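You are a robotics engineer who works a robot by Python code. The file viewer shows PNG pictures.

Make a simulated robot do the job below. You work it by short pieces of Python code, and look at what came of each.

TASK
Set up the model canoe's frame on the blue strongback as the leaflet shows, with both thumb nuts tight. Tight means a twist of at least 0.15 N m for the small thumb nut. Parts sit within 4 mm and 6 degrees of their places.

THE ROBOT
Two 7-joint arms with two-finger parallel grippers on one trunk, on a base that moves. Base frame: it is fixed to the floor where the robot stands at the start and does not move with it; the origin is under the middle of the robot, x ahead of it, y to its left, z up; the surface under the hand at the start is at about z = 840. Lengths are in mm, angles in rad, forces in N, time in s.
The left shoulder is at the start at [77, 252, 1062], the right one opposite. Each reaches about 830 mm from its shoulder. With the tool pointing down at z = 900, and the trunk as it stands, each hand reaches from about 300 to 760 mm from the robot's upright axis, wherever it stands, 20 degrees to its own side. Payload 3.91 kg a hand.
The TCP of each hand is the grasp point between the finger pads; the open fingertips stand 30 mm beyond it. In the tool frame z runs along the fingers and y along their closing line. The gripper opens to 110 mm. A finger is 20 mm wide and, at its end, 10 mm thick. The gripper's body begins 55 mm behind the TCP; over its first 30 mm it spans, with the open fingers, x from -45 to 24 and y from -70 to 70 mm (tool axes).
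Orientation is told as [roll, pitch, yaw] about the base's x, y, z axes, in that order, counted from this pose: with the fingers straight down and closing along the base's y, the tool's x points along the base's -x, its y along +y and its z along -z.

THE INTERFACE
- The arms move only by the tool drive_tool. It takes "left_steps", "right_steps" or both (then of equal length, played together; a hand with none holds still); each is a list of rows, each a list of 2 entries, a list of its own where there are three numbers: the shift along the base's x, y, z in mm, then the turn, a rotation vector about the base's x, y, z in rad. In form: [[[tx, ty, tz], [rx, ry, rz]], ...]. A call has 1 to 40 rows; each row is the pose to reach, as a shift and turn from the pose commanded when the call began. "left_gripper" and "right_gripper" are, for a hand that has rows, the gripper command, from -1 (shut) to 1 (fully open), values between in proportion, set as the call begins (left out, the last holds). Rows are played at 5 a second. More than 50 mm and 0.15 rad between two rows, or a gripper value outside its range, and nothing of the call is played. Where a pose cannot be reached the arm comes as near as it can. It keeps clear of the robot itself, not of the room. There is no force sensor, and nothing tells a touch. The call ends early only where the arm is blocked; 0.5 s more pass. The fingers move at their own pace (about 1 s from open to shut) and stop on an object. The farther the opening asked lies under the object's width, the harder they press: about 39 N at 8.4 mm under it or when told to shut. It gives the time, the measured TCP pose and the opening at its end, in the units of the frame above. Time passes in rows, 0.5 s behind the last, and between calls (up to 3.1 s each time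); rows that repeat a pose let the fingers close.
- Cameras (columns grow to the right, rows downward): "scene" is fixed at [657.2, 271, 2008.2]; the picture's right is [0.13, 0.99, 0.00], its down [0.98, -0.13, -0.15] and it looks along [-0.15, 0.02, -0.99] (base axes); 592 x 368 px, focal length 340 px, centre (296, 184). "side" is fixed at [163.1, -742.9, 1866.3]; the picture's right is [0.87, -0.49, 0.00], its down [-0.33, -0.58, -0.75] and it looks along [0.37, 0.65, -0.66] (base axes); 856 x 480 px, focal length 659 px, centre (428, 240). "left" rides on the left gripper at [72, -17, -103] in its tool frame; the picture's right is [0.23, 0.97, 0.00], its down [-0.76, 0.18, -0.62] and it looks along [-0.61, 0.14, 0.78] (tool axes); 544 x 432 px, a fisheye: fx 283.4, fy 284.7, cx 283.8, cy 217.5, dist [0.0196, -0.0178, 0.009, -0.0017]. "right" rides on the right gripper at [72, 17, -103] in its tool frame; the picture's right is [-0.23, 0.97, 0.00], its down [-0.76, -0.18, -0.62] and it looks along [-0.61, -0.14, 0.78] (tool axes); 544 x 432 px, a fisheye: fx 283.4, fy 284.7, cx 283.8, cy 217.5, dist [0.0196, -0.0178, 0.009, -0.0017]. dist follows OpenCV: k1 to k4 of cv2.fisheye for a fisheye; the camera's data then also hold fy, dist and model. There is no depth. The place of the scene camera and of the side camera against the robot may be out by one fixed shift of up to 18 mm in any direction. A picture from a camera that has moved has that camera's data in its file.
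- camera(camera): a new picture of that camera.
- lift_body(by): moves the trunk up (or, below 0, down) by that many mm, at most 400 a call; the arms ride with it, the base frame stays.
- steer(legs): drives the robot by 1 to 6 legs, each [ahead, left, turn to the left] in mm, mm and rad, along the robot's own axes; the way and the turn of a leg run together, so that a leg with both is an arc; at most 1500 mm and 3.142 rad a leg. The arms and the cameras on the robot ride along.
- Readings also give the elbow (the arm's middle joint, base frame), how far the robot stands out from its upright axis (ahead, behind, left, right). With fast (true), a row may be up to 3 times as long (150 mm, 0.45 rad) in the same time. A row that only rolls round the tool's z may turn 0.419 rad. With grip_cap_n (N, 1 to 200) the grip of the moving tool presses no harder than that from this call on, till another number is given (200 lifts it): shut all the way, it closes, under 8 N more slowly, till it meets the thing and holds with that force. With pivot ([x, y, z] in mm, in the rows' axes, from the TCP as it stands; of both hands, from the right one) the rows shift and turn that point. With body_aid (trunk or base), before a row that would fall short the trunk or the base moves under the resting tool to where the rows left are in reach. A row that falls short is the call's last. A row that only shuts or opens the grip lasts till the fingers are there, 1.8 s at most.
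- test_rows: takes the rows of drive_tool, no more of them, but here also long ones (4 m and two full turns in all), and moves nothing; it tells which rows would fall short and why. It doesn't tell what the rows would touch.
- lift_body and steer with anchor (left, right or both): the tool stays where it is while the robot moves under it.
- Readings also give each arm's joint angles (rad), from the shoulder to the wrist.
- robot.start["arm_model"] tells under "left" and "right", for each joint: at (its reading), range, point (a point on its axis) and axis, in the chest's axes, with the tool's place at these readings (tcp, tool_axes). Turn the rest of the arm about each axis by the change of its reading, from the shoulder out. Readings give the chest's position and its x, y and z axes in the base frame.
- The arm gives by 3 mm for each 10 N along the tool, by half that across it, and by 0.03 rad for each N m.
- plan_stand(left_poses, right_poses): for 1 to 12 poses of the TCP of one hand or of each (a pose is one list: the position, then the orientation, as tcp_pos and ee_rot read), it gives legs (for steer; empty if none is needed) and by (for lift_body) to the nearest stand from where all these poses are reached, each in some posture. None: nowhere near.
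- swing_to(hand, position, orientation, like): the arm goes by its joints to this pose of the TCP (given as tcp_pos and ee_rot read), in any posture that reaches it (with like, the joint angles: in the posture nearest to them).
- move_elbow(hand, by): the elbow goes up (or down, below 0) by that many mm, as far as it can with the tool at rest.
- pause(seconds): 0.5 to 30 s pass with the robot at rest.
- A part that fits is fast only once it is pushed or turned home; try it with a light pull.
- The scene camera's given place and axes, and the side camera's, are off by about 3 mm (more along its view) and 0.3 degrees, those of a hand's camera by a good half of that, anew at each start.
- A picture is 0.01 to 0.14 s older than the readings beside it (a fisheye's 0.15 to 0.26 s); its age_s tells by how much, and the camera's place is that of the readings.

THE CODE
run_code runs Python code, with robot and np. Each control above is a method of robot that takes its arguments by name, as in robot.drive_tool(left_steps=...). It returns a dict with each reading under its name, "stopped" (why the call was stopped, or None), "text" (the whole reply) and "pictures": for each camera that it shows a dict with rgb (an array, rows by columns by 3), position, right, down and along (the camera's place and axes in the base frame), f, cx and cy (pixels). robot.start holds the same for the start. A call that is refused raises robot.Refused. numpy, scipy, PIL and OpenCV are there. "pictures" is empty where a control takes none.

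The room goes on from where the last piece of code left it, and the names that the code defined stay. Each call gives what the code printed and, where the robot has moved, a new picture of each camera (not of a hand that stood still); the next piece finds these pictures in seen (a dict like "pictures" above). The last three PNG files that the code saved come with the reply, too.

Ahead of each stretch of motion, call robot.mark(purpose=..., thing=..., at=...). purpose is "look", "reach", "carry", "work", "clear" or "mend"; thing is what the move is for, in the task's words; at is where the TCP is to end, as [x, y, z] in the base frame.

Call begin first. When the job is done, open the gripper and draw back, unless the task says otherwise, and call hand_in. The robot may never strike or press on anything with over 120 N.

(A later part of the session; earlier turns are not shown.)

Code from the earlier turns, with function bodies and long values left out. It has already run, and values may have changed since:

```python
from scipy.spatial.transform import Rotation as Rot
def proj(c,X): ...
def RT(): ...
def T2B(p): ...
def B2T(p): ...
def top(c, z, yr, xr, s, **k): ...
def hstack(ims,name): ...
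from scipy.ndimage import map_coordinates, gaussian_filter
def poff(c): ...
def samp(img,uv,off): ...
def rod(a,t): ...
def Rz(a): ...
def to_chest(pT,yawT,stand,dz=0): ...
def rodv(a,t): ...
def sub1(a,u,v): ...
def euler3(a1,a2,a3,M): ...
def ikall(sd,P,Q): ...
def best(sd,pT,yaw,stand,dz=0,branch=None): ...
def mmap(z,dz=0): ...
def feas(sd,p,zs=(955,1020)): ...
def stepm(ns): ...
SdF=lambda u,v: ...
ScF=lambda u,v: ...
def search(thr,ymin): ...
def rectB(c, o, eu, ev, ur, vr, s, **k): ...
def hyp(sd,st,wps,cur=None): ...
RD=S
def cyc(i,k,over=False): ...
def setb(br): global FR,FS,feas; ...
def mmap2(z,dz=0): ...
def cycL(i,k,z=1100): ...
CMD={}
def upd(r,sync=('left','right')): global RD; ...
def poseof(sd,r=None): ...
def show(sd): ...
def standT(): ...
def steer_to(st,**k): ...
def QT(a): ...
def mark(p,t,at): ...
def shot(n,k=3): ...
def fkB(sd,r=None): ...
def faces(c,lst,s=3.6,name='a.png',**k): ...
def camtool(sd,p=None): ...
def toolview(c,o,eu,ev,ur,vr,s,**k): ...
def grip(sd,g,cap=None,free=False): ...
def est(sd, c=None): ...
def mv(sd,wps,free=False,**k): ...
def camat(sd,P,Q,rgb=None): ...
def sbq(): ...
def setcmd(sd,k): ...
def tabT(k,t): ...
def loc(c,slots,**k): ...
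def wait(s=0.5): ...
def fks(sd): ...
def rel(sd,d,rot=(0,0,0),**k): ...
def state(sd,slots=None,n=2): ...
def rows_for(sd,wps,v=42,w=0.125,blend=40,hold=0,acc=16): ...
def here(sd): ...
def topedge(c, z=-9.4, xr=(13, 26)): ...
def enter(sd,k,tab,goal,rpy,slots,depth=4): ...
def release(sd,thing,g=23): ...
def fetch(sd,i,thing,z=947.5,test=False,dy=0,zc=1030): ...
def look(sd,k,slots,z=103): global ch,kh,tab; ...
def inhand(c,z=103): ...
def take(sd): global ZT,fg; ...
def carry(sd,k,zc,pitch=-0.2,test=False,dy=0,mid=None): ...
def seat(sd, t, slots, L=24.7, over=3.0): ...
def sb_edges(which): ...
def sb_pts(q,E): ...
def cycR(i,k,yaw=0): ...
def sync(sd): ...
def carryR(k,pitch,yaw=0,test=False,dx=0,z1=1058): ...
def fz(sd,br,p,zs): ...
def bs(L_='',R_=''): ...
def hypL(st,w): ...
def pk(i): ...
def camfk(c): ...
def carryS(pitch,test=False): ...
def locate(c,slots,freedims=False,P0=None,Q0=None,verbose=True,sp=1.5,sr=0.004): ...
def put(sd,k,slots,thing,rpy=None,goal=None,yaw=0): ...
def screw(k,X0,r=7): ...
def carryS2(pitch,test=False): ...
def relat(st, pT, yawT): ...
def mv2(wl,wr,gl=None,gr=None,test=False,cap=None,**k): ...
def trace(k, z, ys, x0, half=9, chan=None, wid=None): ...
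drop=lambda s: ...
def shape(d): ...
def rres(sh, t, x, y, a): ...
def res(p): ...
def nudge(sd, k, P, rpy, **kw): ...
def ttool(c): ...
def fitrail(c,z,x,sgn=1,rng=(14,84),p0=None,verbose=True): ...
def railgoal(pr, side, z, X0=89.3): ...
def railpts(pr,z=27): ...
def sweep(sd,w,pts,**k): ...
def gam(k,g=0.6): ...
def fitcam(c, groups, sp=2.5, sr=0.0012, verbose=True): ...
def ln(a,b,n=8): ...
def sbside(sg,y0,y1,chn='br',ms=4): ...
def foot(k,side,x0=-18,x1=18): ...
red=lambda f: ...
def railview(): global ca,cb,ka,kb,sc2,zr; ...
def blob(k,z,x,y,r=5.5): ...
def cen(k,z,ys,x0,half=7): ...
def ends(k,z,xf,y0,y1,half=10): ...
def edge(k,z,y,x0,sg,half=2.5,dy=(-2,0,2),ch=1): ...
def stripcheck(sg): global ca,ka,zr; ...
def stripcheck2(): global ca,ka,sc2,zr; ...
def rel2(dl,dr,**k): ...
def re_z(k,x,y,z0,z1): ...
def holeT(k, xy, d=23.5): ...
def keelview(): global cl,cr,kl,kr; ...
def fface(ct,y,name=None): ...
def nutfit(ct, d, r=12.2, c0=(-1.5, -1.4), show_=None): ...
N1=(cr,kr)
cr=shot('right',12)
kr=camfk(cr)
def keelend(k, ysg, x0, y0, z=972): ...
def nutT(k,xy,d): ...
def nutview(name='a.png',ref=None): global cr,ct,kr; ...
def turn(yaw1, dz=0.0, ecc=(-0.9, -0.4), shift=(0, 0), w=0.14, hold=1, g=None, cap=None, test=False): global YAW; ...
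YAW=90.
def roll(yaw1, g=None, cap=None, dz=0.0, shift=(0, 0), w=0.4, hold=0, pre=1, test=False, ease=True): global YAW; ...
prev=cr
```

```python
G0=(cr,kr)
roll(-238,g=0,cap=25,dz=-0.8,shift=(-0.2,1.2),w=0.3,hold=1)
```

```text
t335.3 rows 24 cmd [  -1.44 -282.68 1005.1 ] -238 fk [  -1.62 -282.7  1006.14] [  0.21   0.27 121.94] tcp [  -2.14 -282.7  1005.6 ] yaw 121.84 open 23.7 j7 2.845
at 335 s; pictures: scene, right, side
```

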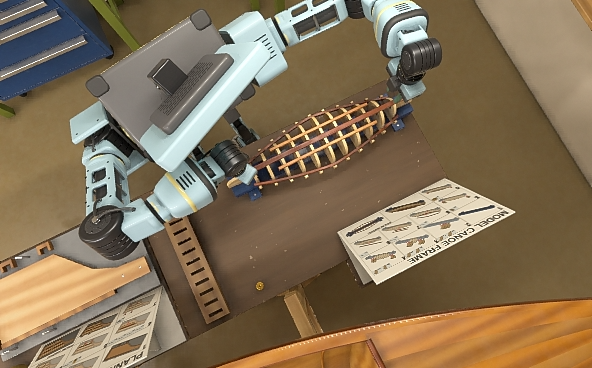

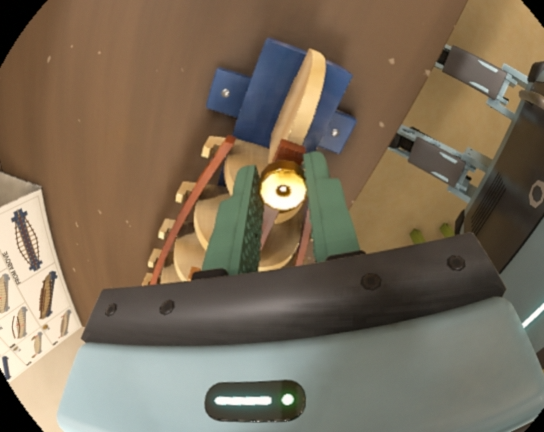

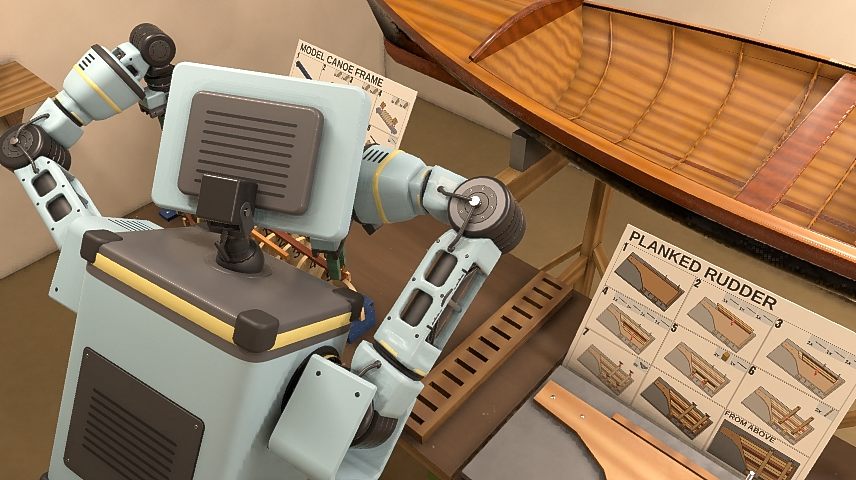

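```python
nutview(ref=prev)
top(gam(kr,.8),972,(-315,-240),(-28,28),15,grid=1,lab=5,name='b.png')
```

```text
[  -1.23 -282.21 1005.71] (array([  -1.62, -282.7 , 1006.14]), array([  0.21,   0.27, 121.94])) cmd [  -1.44 -282.68 1005.1 ] 23.7 2.845
at 335 s; pictures: a.png, b.png
```

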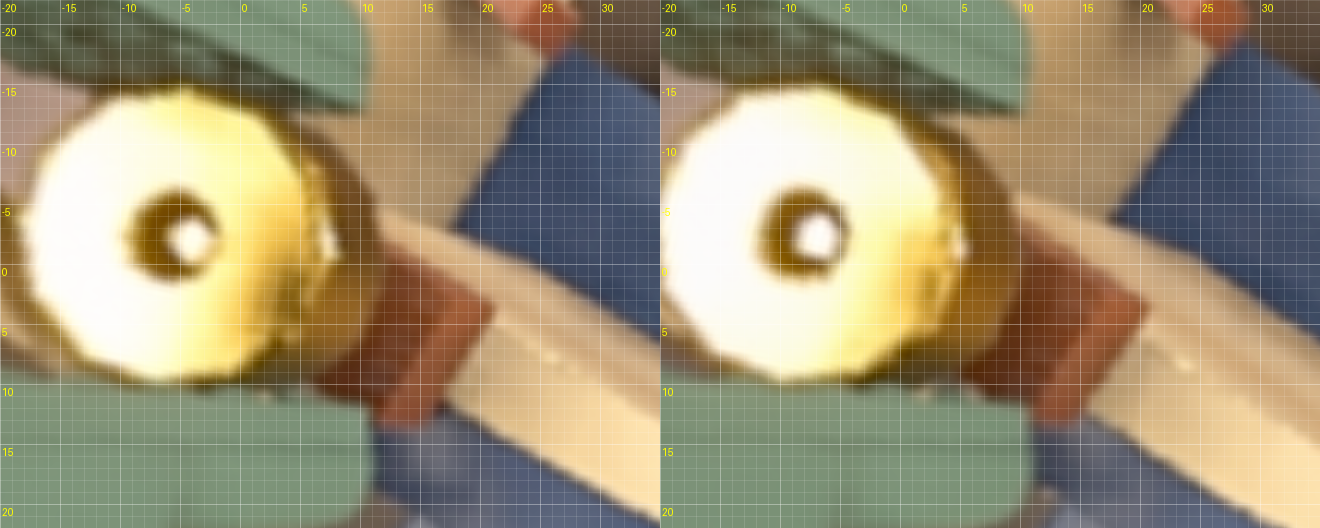

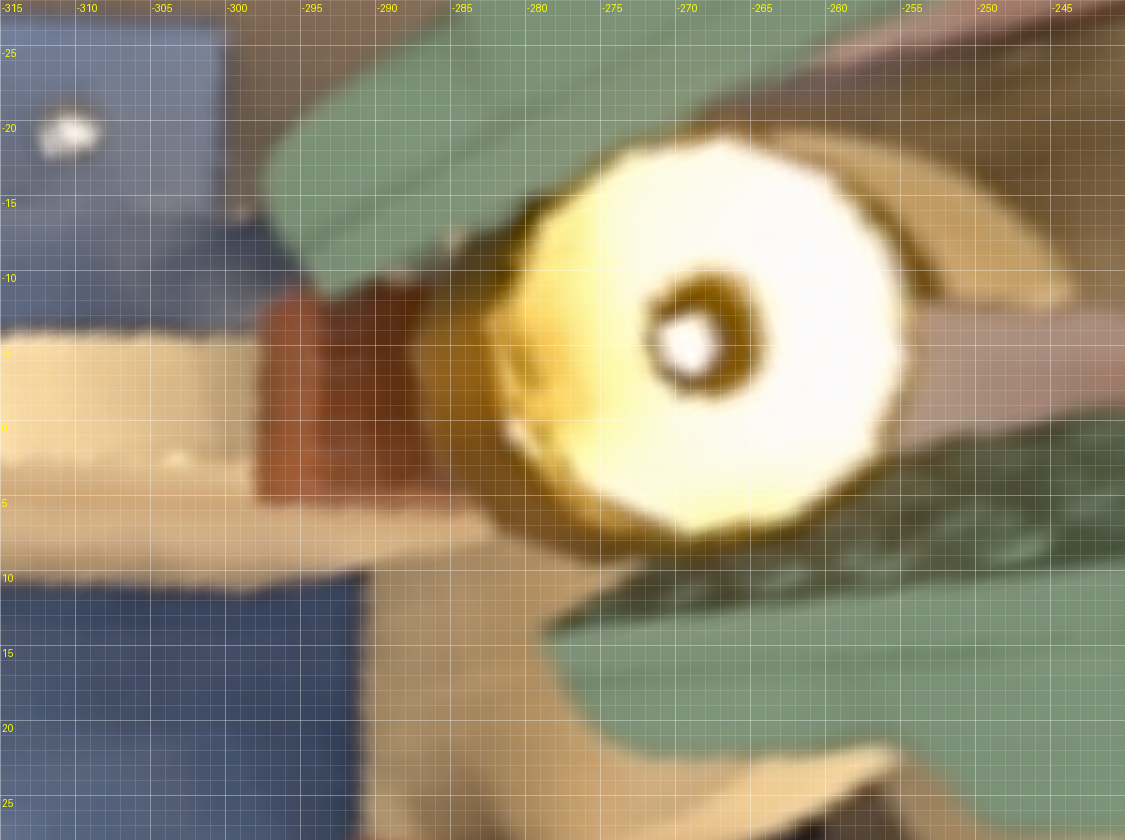

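```python
G1=(cr,kr)
def zoomhole(c,x0,y0=-2.3,s=40,r=6): return top(ttool(c),-23.4,(x0-r,x0+r),(y0-r,y0+r),s,grid=1,lab=2)
hstack([zoomhole(prev,-5.6),zoomhole(G0[0],-8.0,-1.4),zoomhole(G1[0],-8.1)],'a.png')
import matplotlib; matplotlib.use('Agg'); import matplotlib.pyplot as plt
```

```text
Traceback (most recent call last):
  File "code184", line 5, in <module>
    import matplotlib; matplotlib.use('Agg'); import matplotlib.pyplot as plt
    ^^^^^^^^^^^^^^^^^
ModuleNotFoundError: No module named 'matplotlib'
at 335 s; pictures: a.png
```

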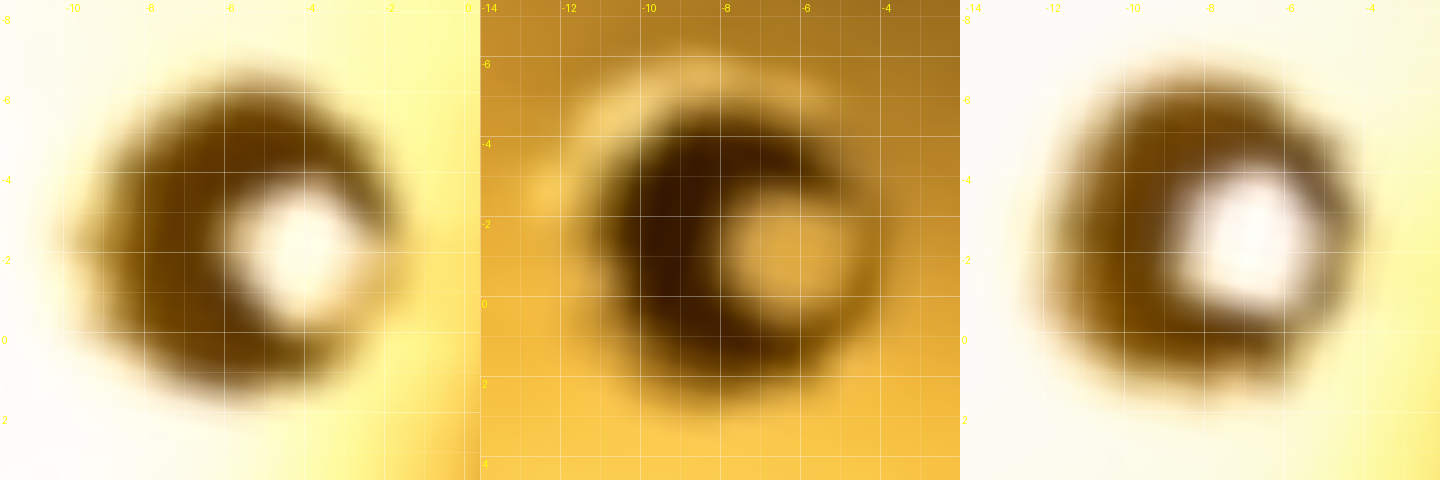

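```python
roll(92,g=42,dz=1.0,shift=(-0.3,0.4),hold=0)
```

```text
t339.6 rows 18 cmd [  -1.74 -282.28 1006.1 ] 92 fk [  -1.51 -282.52 1007.81] [ 0.1  -0.15 92.34] tcp [  -0.62 -281.95 1010.2 ] yaw 92.28 open 41.9 j7 -2.742
at 340 s; pictures: scene, right, side
```

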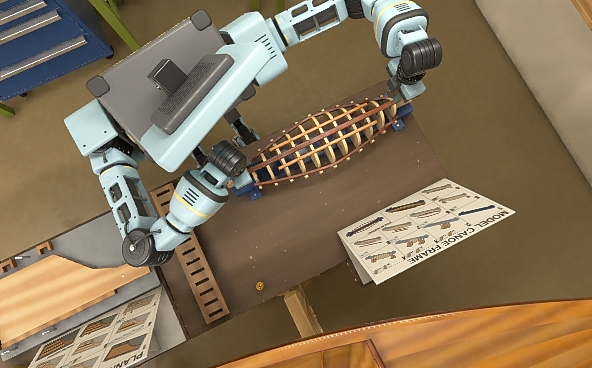

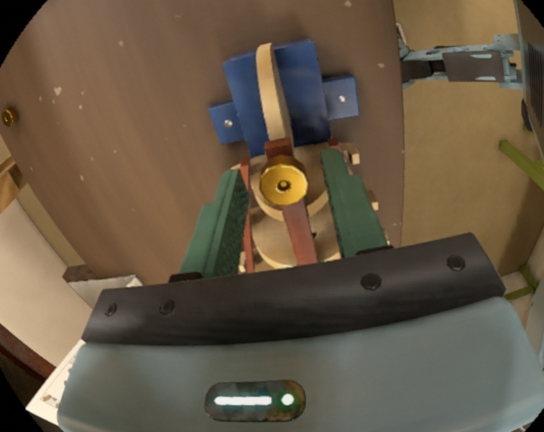

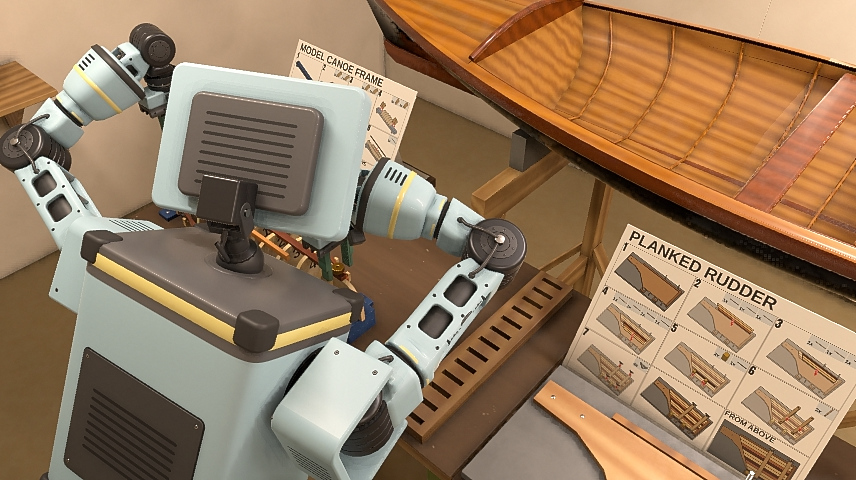

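```python
nutview(ref=G0[0]); G2=(cr,kr)
hstack([zoomhole(G0[0],-8.0,-1.4),zoomhole(G2[0],-6.5,-1.8)],'b.png')
```

```text
[  -0.95 -282.24 1008.76] (array([  -1.51, -282.52, 1007.81]), array([ 0.1 , -0.15, 92.34])) cmd [  -1.74 -282.28 1006.1 ] 41.9 -2.742
at 340 s; pictures: a.png, b.png
```

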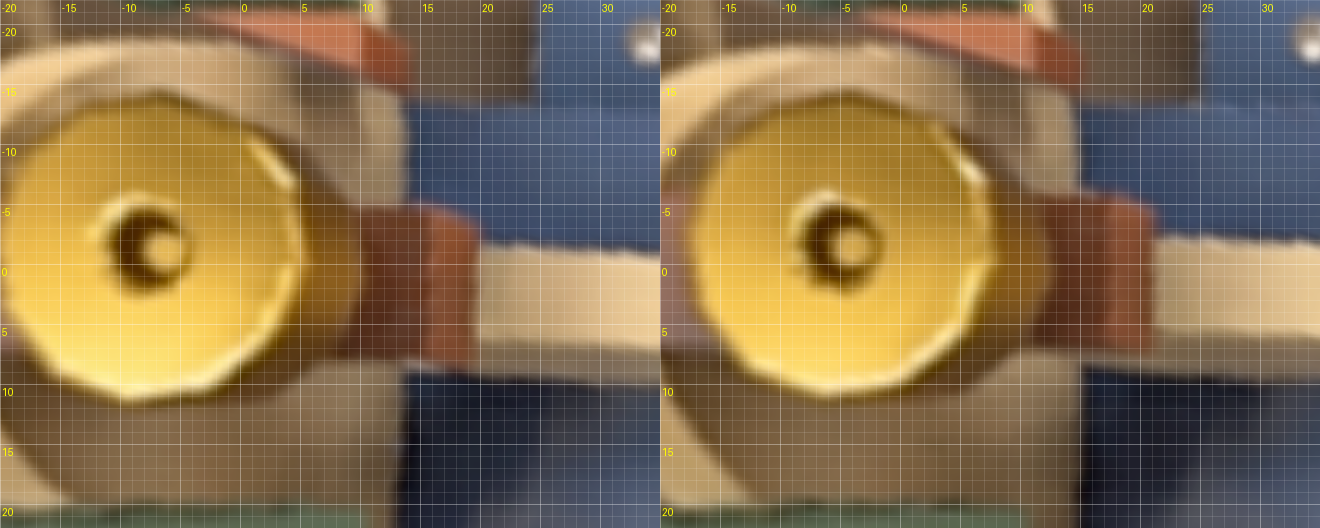

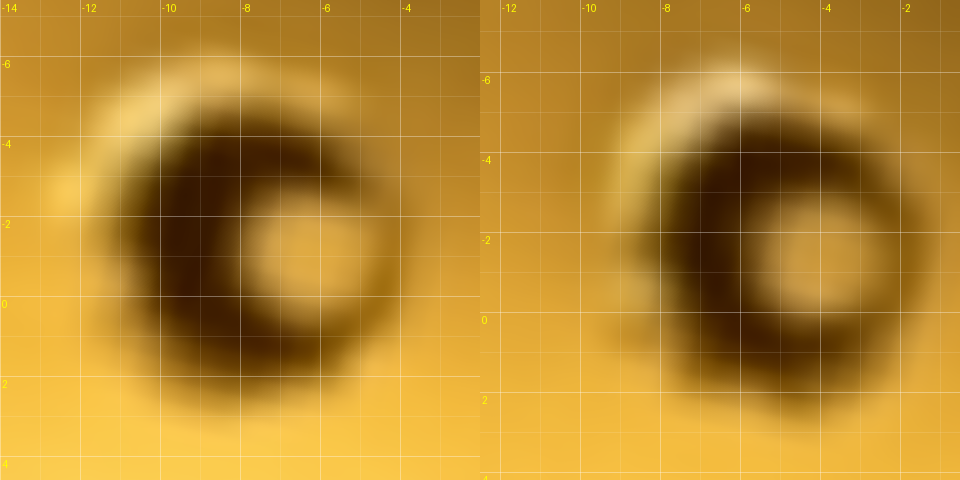

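```python
roll(-238,g=0,cap=25,dz=-1.0,w=0.36,hold=1)
```

```text
t344.8 rows 21 cmd [  -1.74 -282.28 1005.1 ] -238 fk [  -2.38 -282.83 1006.39] [  0.     0.29 121.61] tcp [  -2.55 -282.03 1006.3 ] yaw 121.62 open 22.4 j7 2.831
at 345 s; pictures: scene, right, side
```

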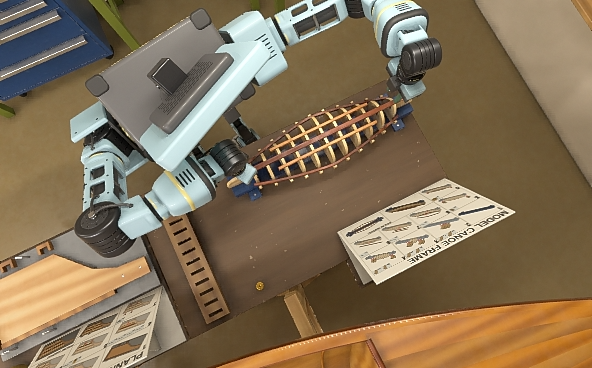

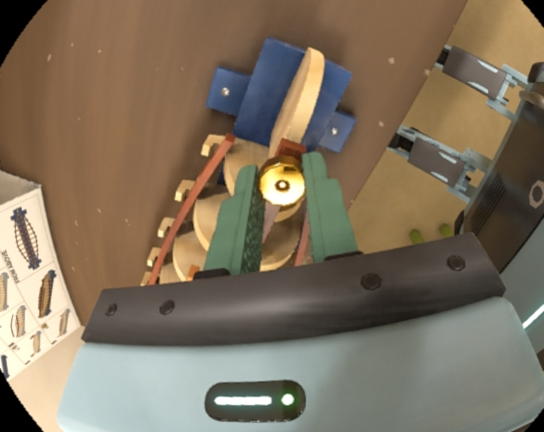

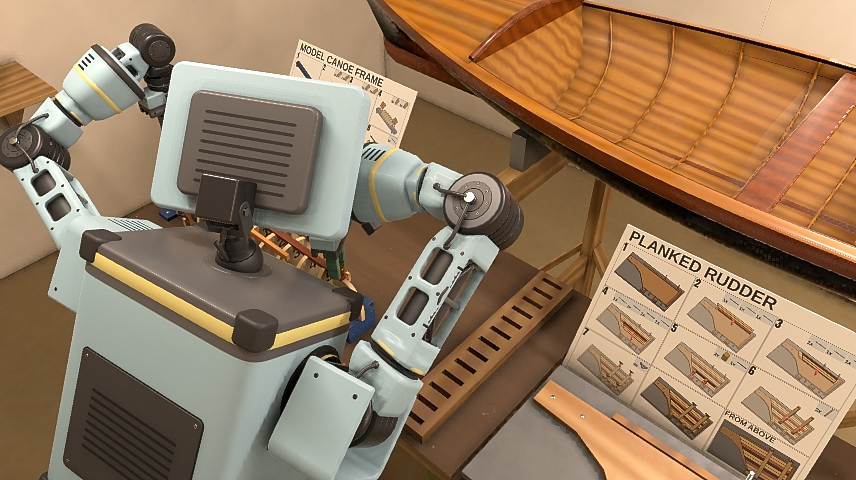

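```python
nutview(ref=G1[0]); G3=(cr,kr)
hstack([zoomhole(G1[0],-8.1),zoomhole(G3[0],-5.5)],'b.png')
```

```text
[  -1.92 -281.99 1006.31] (array([  -2.38, -282.83, 1006.39]), array([  0.  ,   0.29, 121.61])) cmd [  -1.74 -282.28 1005.1 ] 22.4 2.831
at 345 s; pictures: a.png, b.png
```

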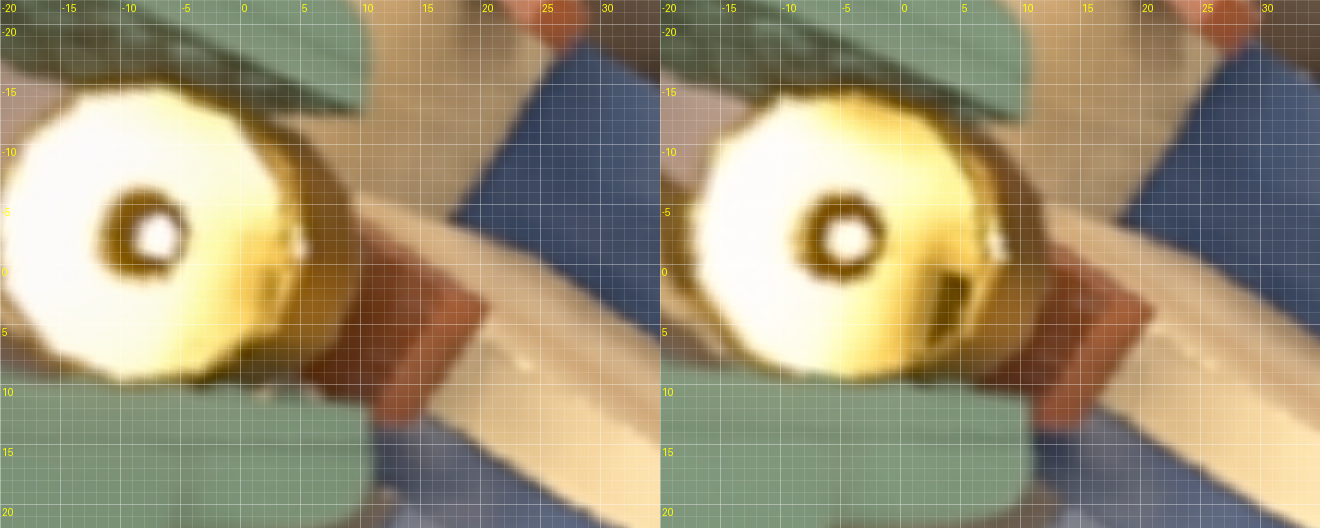

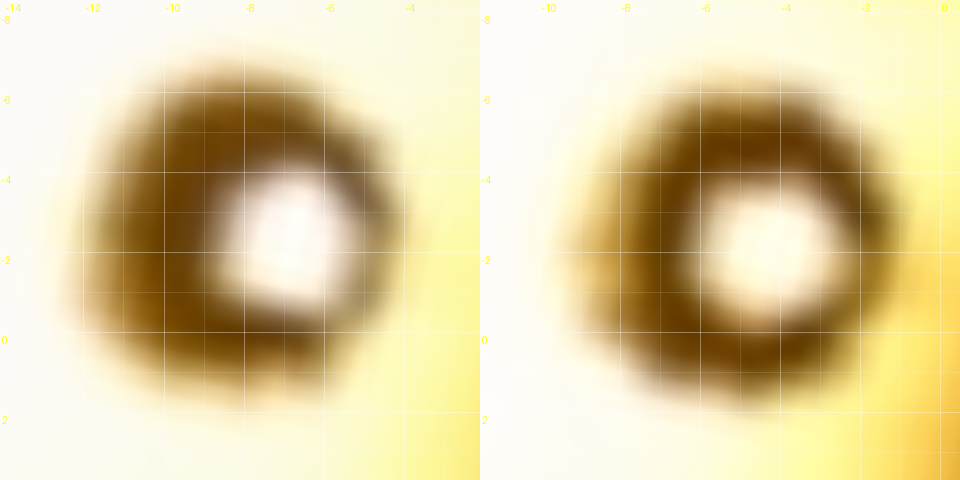

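```python
roll(92,g=40,dz=0.3,shift=(0,0.2),hold=0)
c_=shot('right',8); G4=(c_,camfk(c_))
roll(-238,g=0,cap=25,dz=-0.9,w=0.36,hold=1)
```

```text
t349.1 rows 18 cmd [  -1.74 -282.08 1005.4 ] 92 fk [  -0.75 -281.71 1006.37] [ 0.16  0.04 91.9 ] tcp [  -1.44 -281.25 1005.1 ] yaw 91.99 open 40.6 j7 -2.745
t354.3 rows 21 cmd [  -1.74 -282.08 1004.5 ] -238 fk [  -1.94 -283.24 1005.17] [  0.22   0.3  121.98] tcp [  -2.18 -283.11 1005.4 ] yaw 121.96 open 22.6 j7 2.836
at 354 s; pictures: scene, side
```

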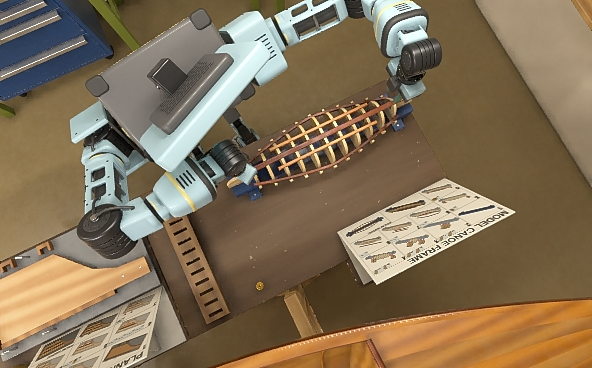

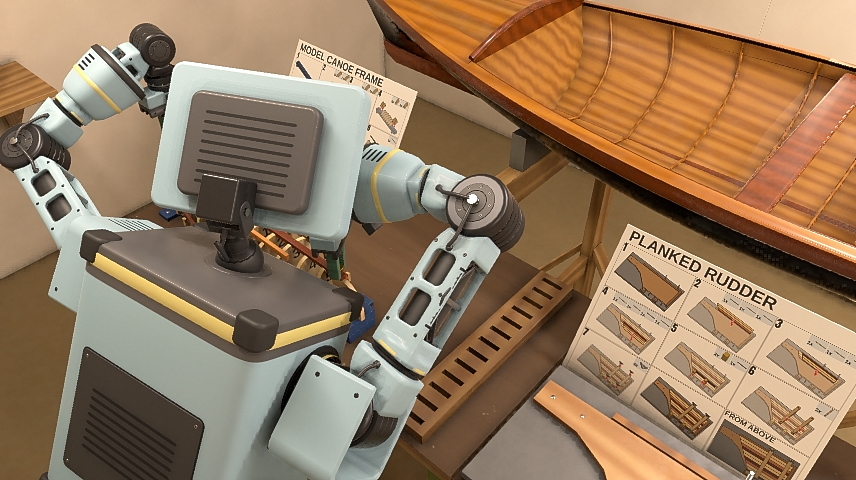

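```python
nutview(ref=G3[0]); G5=(cr,kr)
hstack([zoomhole(G3[0],-5.5),zoomhole(G4[0],-5.5),zoomhole(G5[0],-5.5)],'b.png')
```

```text
[  -1.65 -282.77 1005.54] (array([  -1.94, -283.24, 1005.17]), array([  0.22,   0.3 , 121.98])) cmd [  -1.74 -282.08 1004.5 ] 22.6 2.836
at 354 s; pictures: a.png, b.png
```

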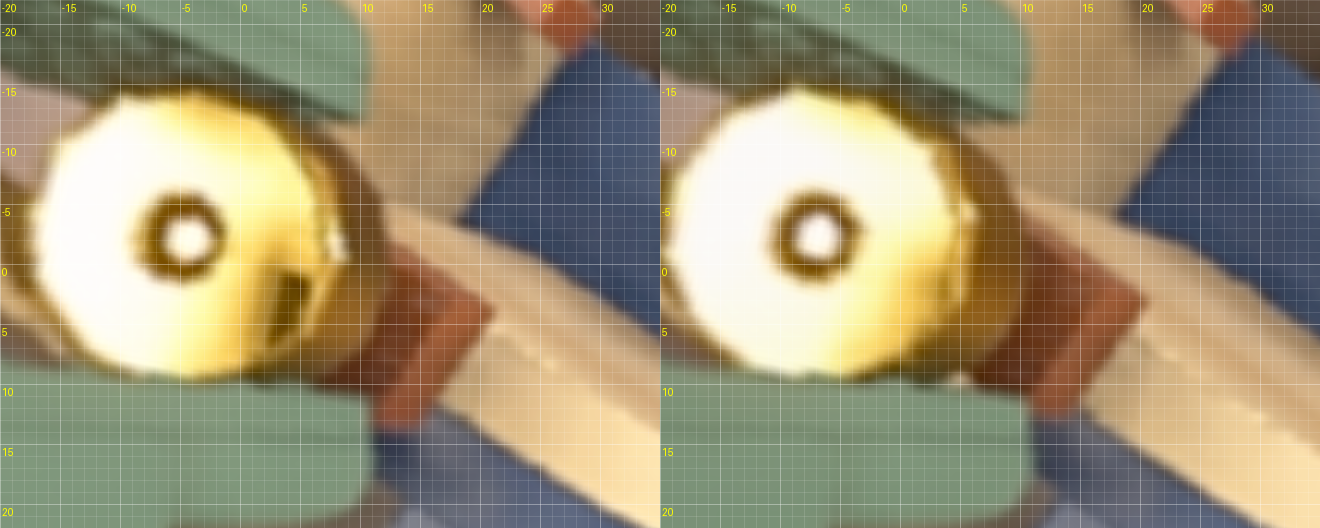

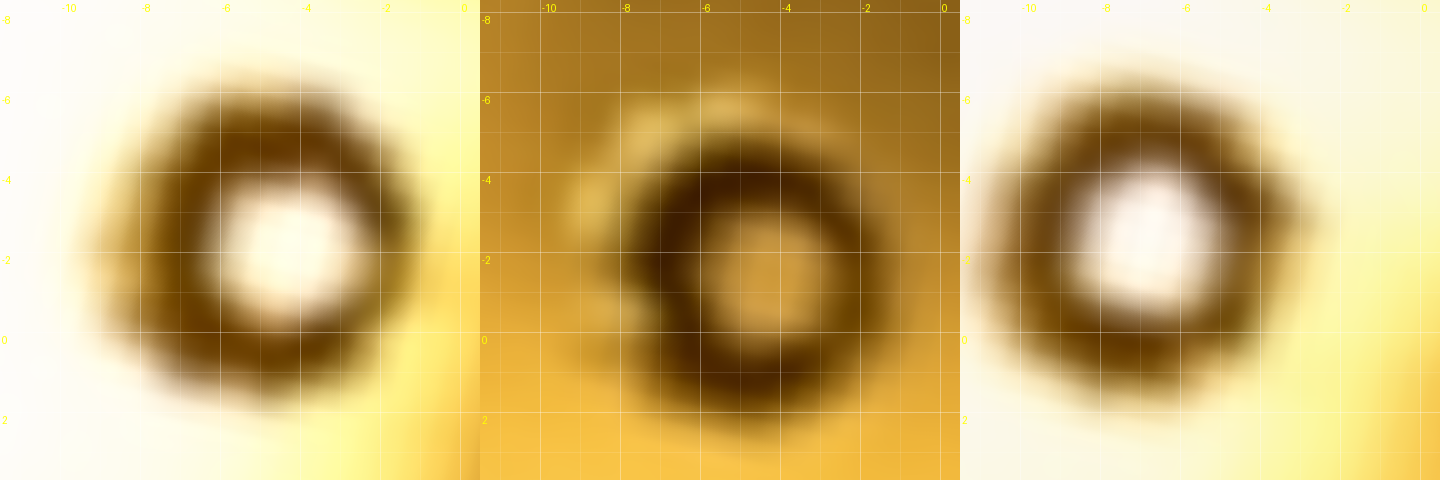

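```python
def polyphase(c,c0,rr=(10.3,14.2),use=None):
    ct=ttool(c); f=c['rgb'].astype(float); img=f[...,0]*0.5+f[...,1]*0.7-f[...,2]*0.4
    th=np.radians(np.arange(0,360,1.5)); rs=np.arange(rr[0],rr[1],0.05); c0=np.array(c0,float)
    for it in range(2):
        X=np.stack([c0[1]+rs[None]*np.sin(th)[:,None],c0[0]+rs[None]*np.cos(th)[:,None],np.full((len(th),len(rs)),-23.4)],-1)
        pr=samp(img,proj(ct,T2B(X)),poff(ct)); g=-np.gradient(gaussian_filter(pr,(0.5,4)),axis=1); w=np.clip(g-0.5*g.max(1,keepdims=True),0,None)+1e-9
        r=(w*rs).sum(1)/w.sum(1); q=np.clip(g.max(1)/np.percentile(g.max(1),60),0,1)**2
        A=np.c_[np.ones_like(th),np.cos(th),np.sin(th),np.cos(2*th),np.sin(2*th),np.cos(3*th),np.sin(3*th),np.cos(12*th),np.sin(12*th)]
        ww=q.copy()
        for _ in range(4):
            x=np.linalg.lstsq(A*ww[:,None],r*ww,rcond=None)[0]; ww=q/np.sqrt(1+((r-A@x)/0.2)**2)
        c0=c0+x[1:3]
    return c0,x[0],np.degrees(np.arctan2(x[8],x[7]))/12,np.hypot(x[7],x[8])
for nm,c,c0 in (('N1',N1[0],(-3.3,-2)),('t325',prev,(-5.5,-2.3)),('G0',G0[0],(-7.7,-1.5)),('G1',G1[0],(-8,-2.5)),('G2',G2[0],(-5,-1.6)),('G3',G3[0],(-4.8,-2.3)),('G4',G4[0],(-4.7,-1.5)),('G5',G5[0],(-7,-2.4))):
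    o=polyphase(c,c0); print(nm,o[0],'R %.2f vertex %.1f amp %.2f'%o[1:])
hstack([top(gam(ttool(g[0]),.9),-23.4,(-23,14),(-18,15),10,grid=0) for g in (G2,G3,G4,G5)],'a.png')
```

```text
N1 [-2.82 -1.75] R 12.09 vertex 12.3 amp 0.15
t325 [-5.34 -2.2 ] R 12.35 vertex 6.1 amp 0.21
G0 [-7.33 -1.3 ] R 12.56 vertex 6.8 amp 0.16
G1 [-7.83 -2.48] R 12.42 vertex 7.1 amp 0.19
G2 [-4.67 -1.59] R 12.40 vertex 6.5 amp 0.15
G3 [-4.74 -2.16] R 12.27 vertex 4.2 amp 0.14
G4 [-4.47 -1.51] R 12.51 vertex 7.3 amp 0.16
G5 [-6.95 -2.31] R 12.21 vertex -7.8 amp 0.15
at 354 s; pictures: a.png
```

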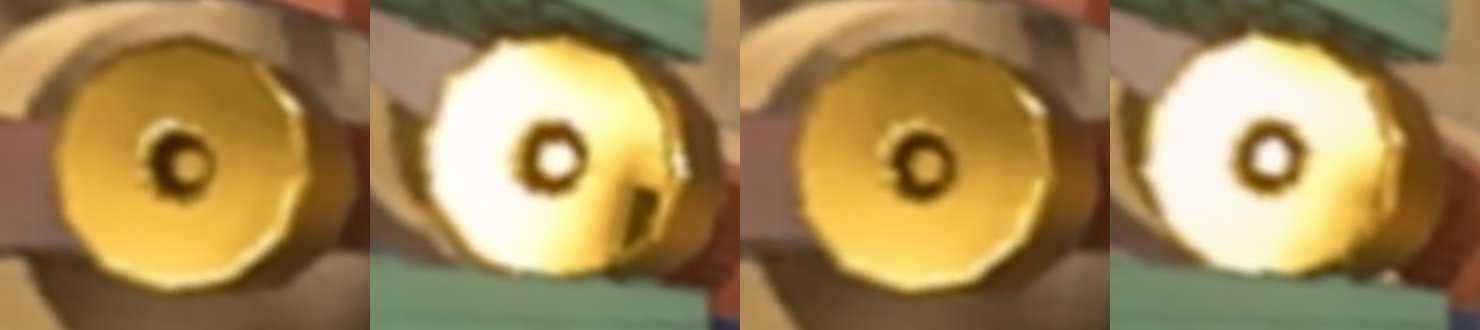

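```python
def yawrd():
    f,a=fks('right'); return a[2],poseof('right')[1][2],RD['right_joint angles'][6]
print('held',yawrd())
roll(-238,g=38); print('open',yawrd())
roll(-170,hold=2); print('back',yawrd())
c_=shot('right',10); G6=(c_,camfk(c_)); o=polyphase(c_,(-6,-2)); print(o, G6[1]['P'])
top(gam(ttool(c_),.9),-23.4,(-23,30),(-25,22),14,grid=1,lab=5,name='a.png')
```

```text
held (np.float64(121.9813106039262), np.float64(121.95925870833318), 2.836)
t354.8 rows 1 cmd [  -1.74 -282.08 1004.5 ] -238 fk [  -1.9  -283.23 1004.95] [ -0.16   0.02 121.9 ] tcp [  -2.4  -283.14 1005.4 ] yaw 121.96 open 37.5 j7 2.841
open (np.float64(121.90299769520284), np.float64(121.95925870833318), 2.841)
t355.9 rows 5 cmd [  -1.74 -282.08 1004.5 ] -170 fk [  -1.08 -283.9  1005.32] [   0.     -0.02 -169.62] tcp [  -2.02 -283.59 1005.8 ] yaw -169.56 open 37.5 j7 1.728
back (np.float64(-169.61897868421863), np.float64(-169.56166745422965), 1.728)
(array([-4.31, -2.48]), np.float64(11.57699307946974), np.float64(10.996054044497408), np.float64(0.17107678734074958)) [  -1.52 -283.47 1005.51]
at 356 s; pictures: scene, right, side, a.png
```

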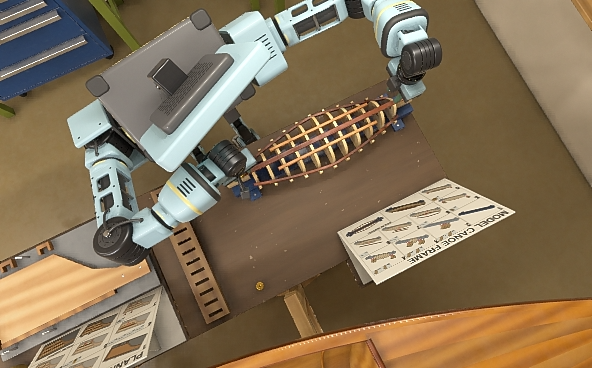

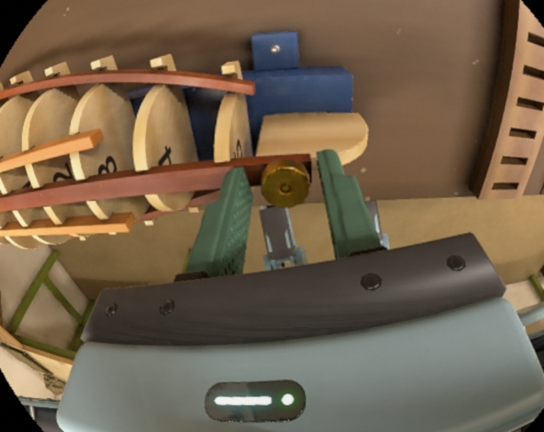

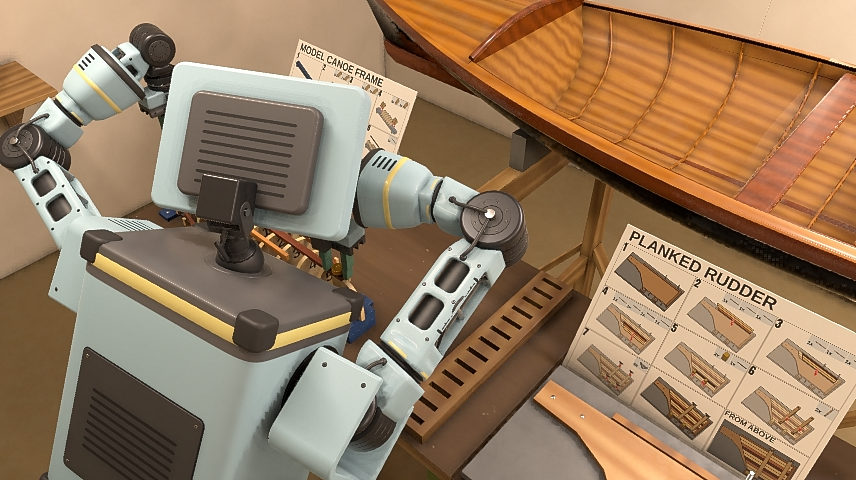

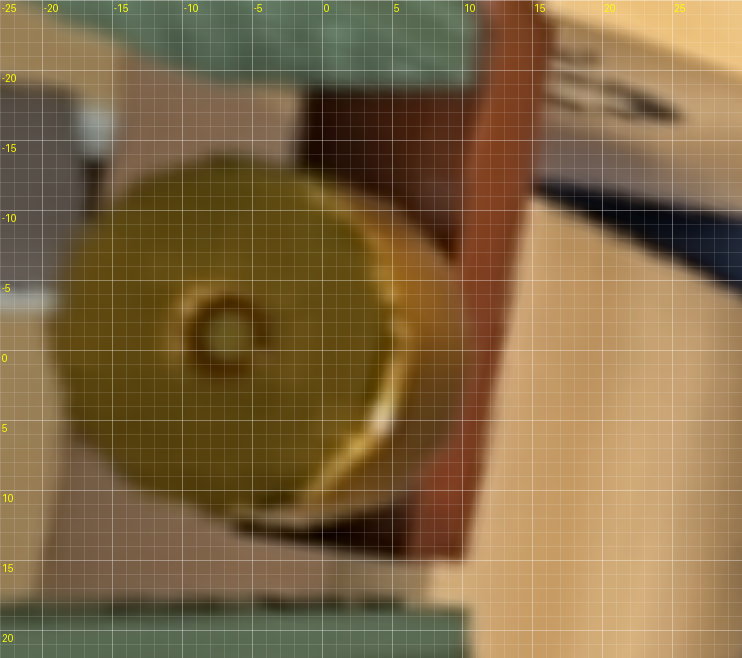

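```python
p,Q=here('right'); P0=CMD['right'][0]; D=RT()@np.array([-0.7,-1.0,0.])
r=upd(robot.drive_tool(right_steps=[[list(map(float,D)),[0,0,0]]]*3,right_gripper=-1,grip_cap_n=200),sync=()); CMD['right']=(P0+D,Q)
print('gripped',yawrd(),RD['right_opening'])
roll(-215,w=0.1,hold=1); print('held',yawrd(),RD['right_opening'])
```

```text
gripped (np.float64(-169.97638847607763), np.float64(-170.19192102887357), 1.738) 24.0
t359.1 rows 11 cmd [  -2.44 -283.08 1004.5 ] -215 fk [  -1.31 -283.76 1005.36] [ -0.16   0.22 144.88] tcp [  -2.59 -283.71 1006.1 ] yaw 144.76 open 23.7 j7 2.477
held (np.float64(144.88004072671396), np.float64(144.76297895453996), 2.477) 23.7
at 359 s; pictures: scene, right, side
```

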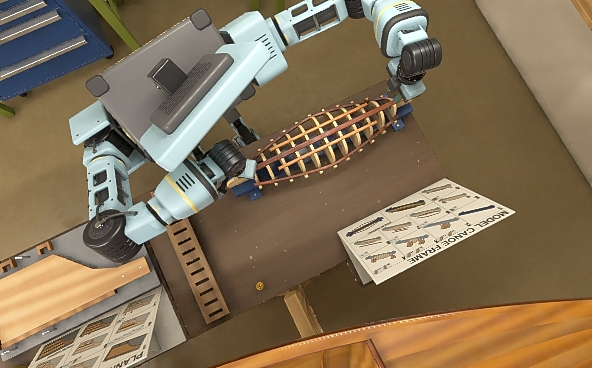

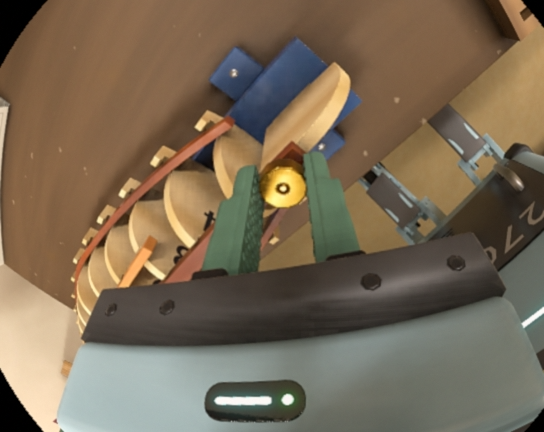

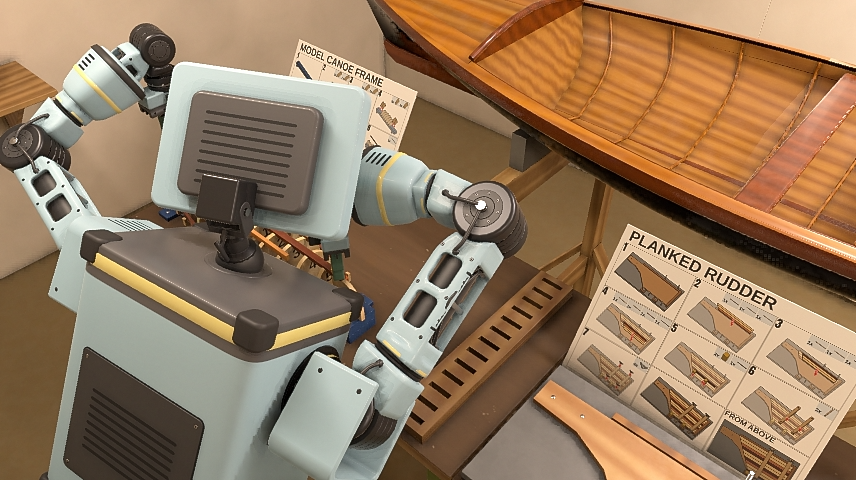

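```python
c_=shot('right',12); G7=(c_,camfk(c_)); o=polyphase(c_,(-6,-2)); print(o, G7[1]['P'])
hstack([top(gam(ttool(g[0]),.9),-23.4,(-23,22),(-22,20),15,grid=0) for g in (G6,G7)],'a.png')
hstack([top(gam(g[1],.9),987,(-305,-260),(-22,20),15,grid=5,lab=10) for g in (G6,G7)],'b.png')
```

```text
(array([-6.44, -2.07]), np.float64(12.006625565338384), np.float64(1.5874893007576383), np.float64(0.1371106810170352)) [  -2.1  -283.47 1005.78]
at 359 s; pictures: a.png, b.png
```

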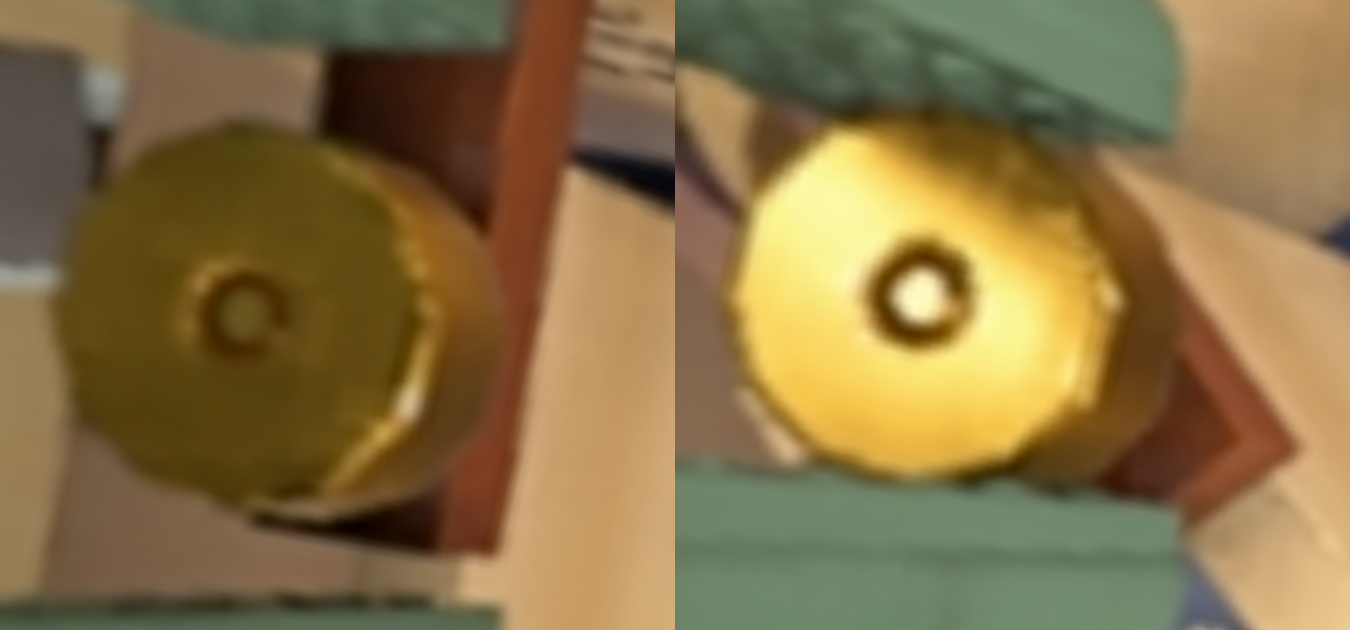

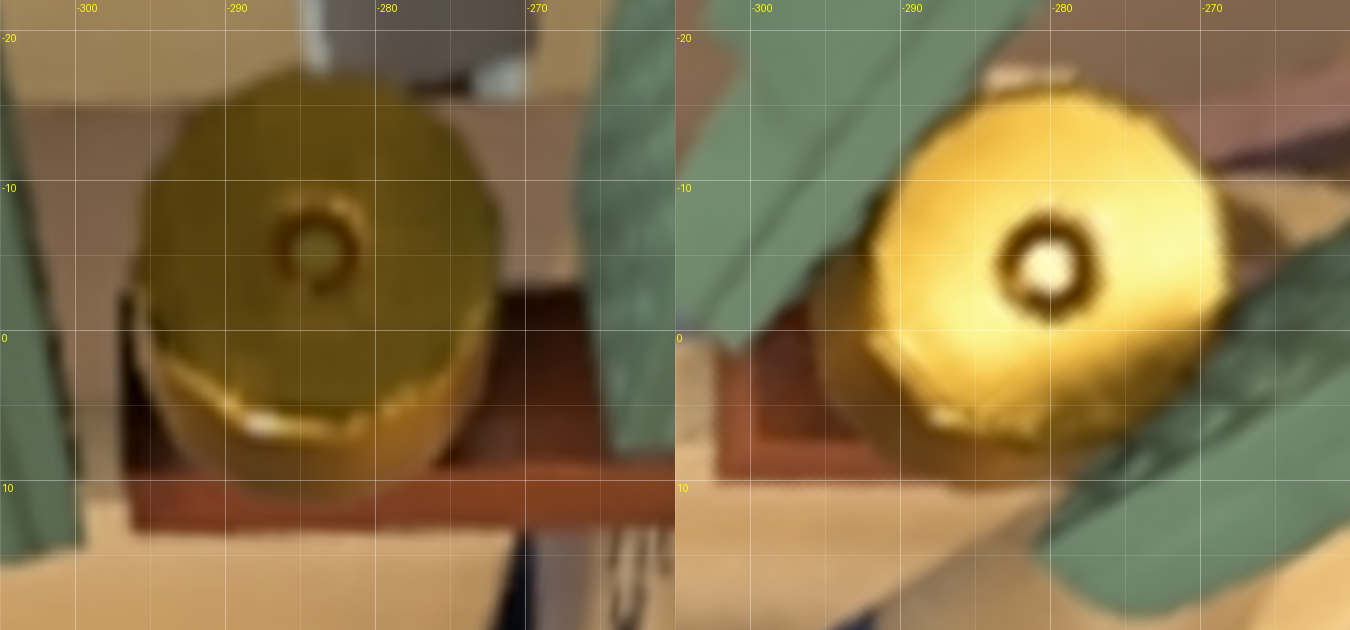

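```python
def stroke(dz=-0.6,cap=18,y0=77,y1=-238,up=0.4,shift=(0,0),w=0.38):
    roll(y0,g=40,dz=up,shift=shift,hold=0)
    a=shot('right',8)
    roll(y1,g=0,cap=cap,dz=dz,w=w,hold=2)
    b=shot('right',10); o=polyphase(b,(-6,-2.2)); print('   end: centre',o[0],'phase %.1f amp %.2f'%o[2:],'lag %.2f'%((((yawrd()[0]+yawrd()[1])/2-y1+180)%360)-180))
    GS.append((a,b)); return a,b
GS=[]
a,b=stroke(shift=(0.5,0.5))
hstack([top(gam(ttool(c),.9),-23.4,(-23,22),(-22,20),15,grid=1,lab=5) for c in (a,b)],'a.png')
```

```text
t363.0 rows 16 cmd [  -1.94 -282.58 1004.9 ] 77 fk [  -2.67 -284.18 1005.05] [ 0.09  0.02 77.35] tcp [  -1.57 -282.26 1006.  ] yaw 77.27 open 39.8 j7 -2.492
t368.1 rows 20 cmd [  -1.94 -282.58 1004.3 ] -238 fk [  -0.7  -283.22 1005.62] [  0.07   0.06 121.92] tcp [  -1.41 -282.42 1005.7 ] yaw 121.9 open 22.4 j7 2.84
   end: centre [-6.25 -2.13] phase -11.1 amp 0.15 lag -0.09
at 368 s; pictures: scene, right, side, a.png
```

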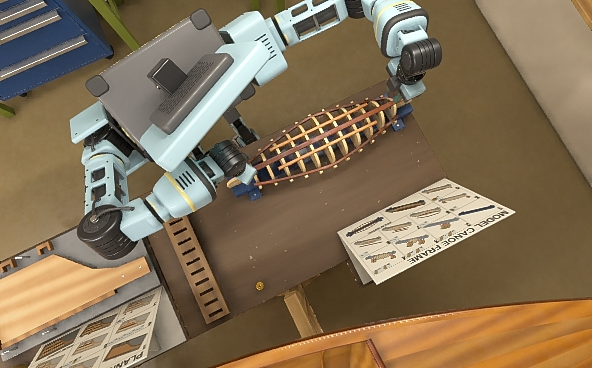

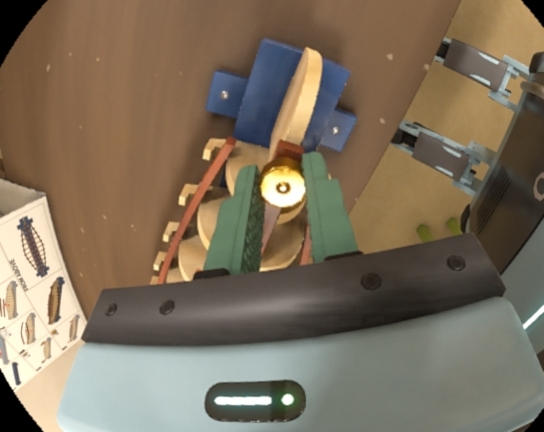

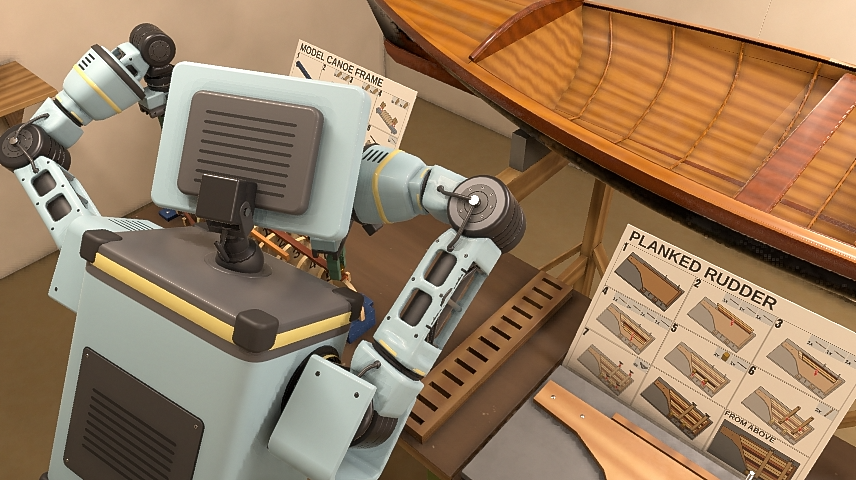

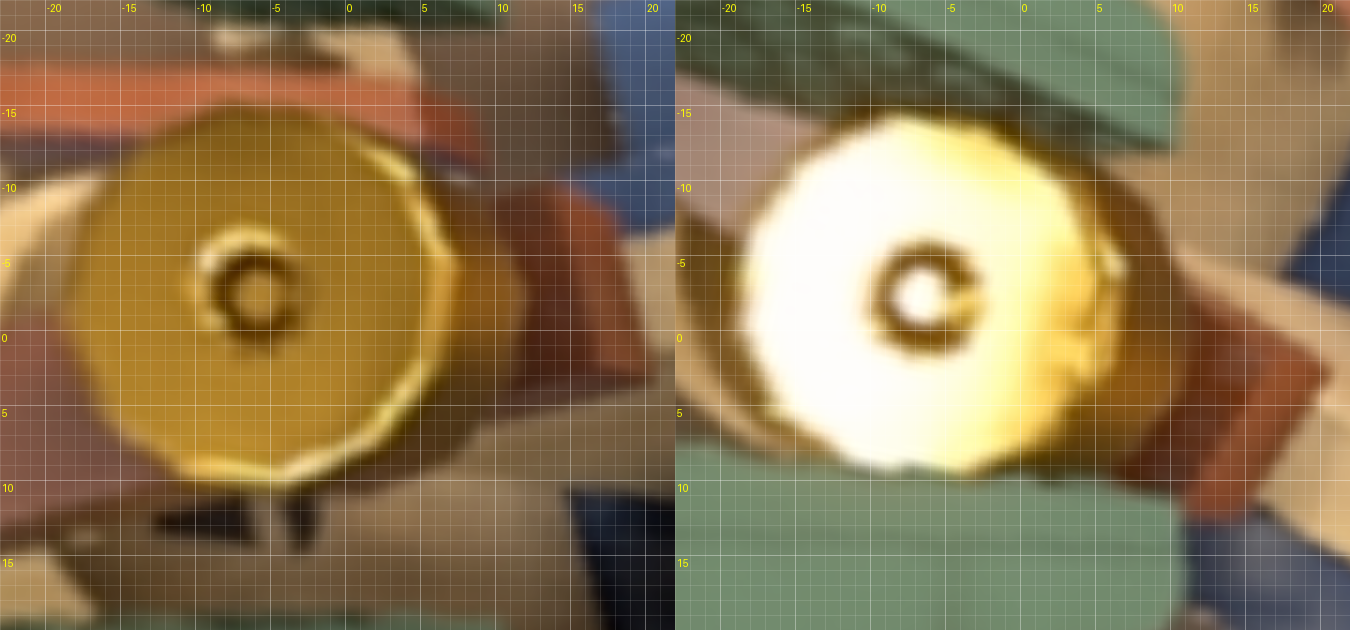

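```python
a,b=stroke()
hstack([top(gam(ttool(c),.9),-23.4,(-23,22),(-22,20),15,grid=1,lab=5) for c in (a,b)],'a.png')
```

```text
t372.3 rows 17 cmd [  -1.94 -282.58 1004.7 ] 77 fk [   0.81 -283.6  1005.35] [ 0.14  0.03 76.92] tcp [  -0.94 -283.21 1005.  ] yaw 76.92 open 40.4 j7 -2.487
t377.4 rows 20 cmd [  -1.94 -282.58 1004.1 ] -238 fk [  -1.61 -281.79 1005.3 ] [  0.07   0.14 121.99] tcp [  -1.51 -283.02 1005.9 ] yaw 121.96 open 23.7 j7 2.848
   end: centre [-5.37 -2.04] phase 11.3 amp 0.16 lag -0.03
at 377 s; pictures: scene, side, a.png
```

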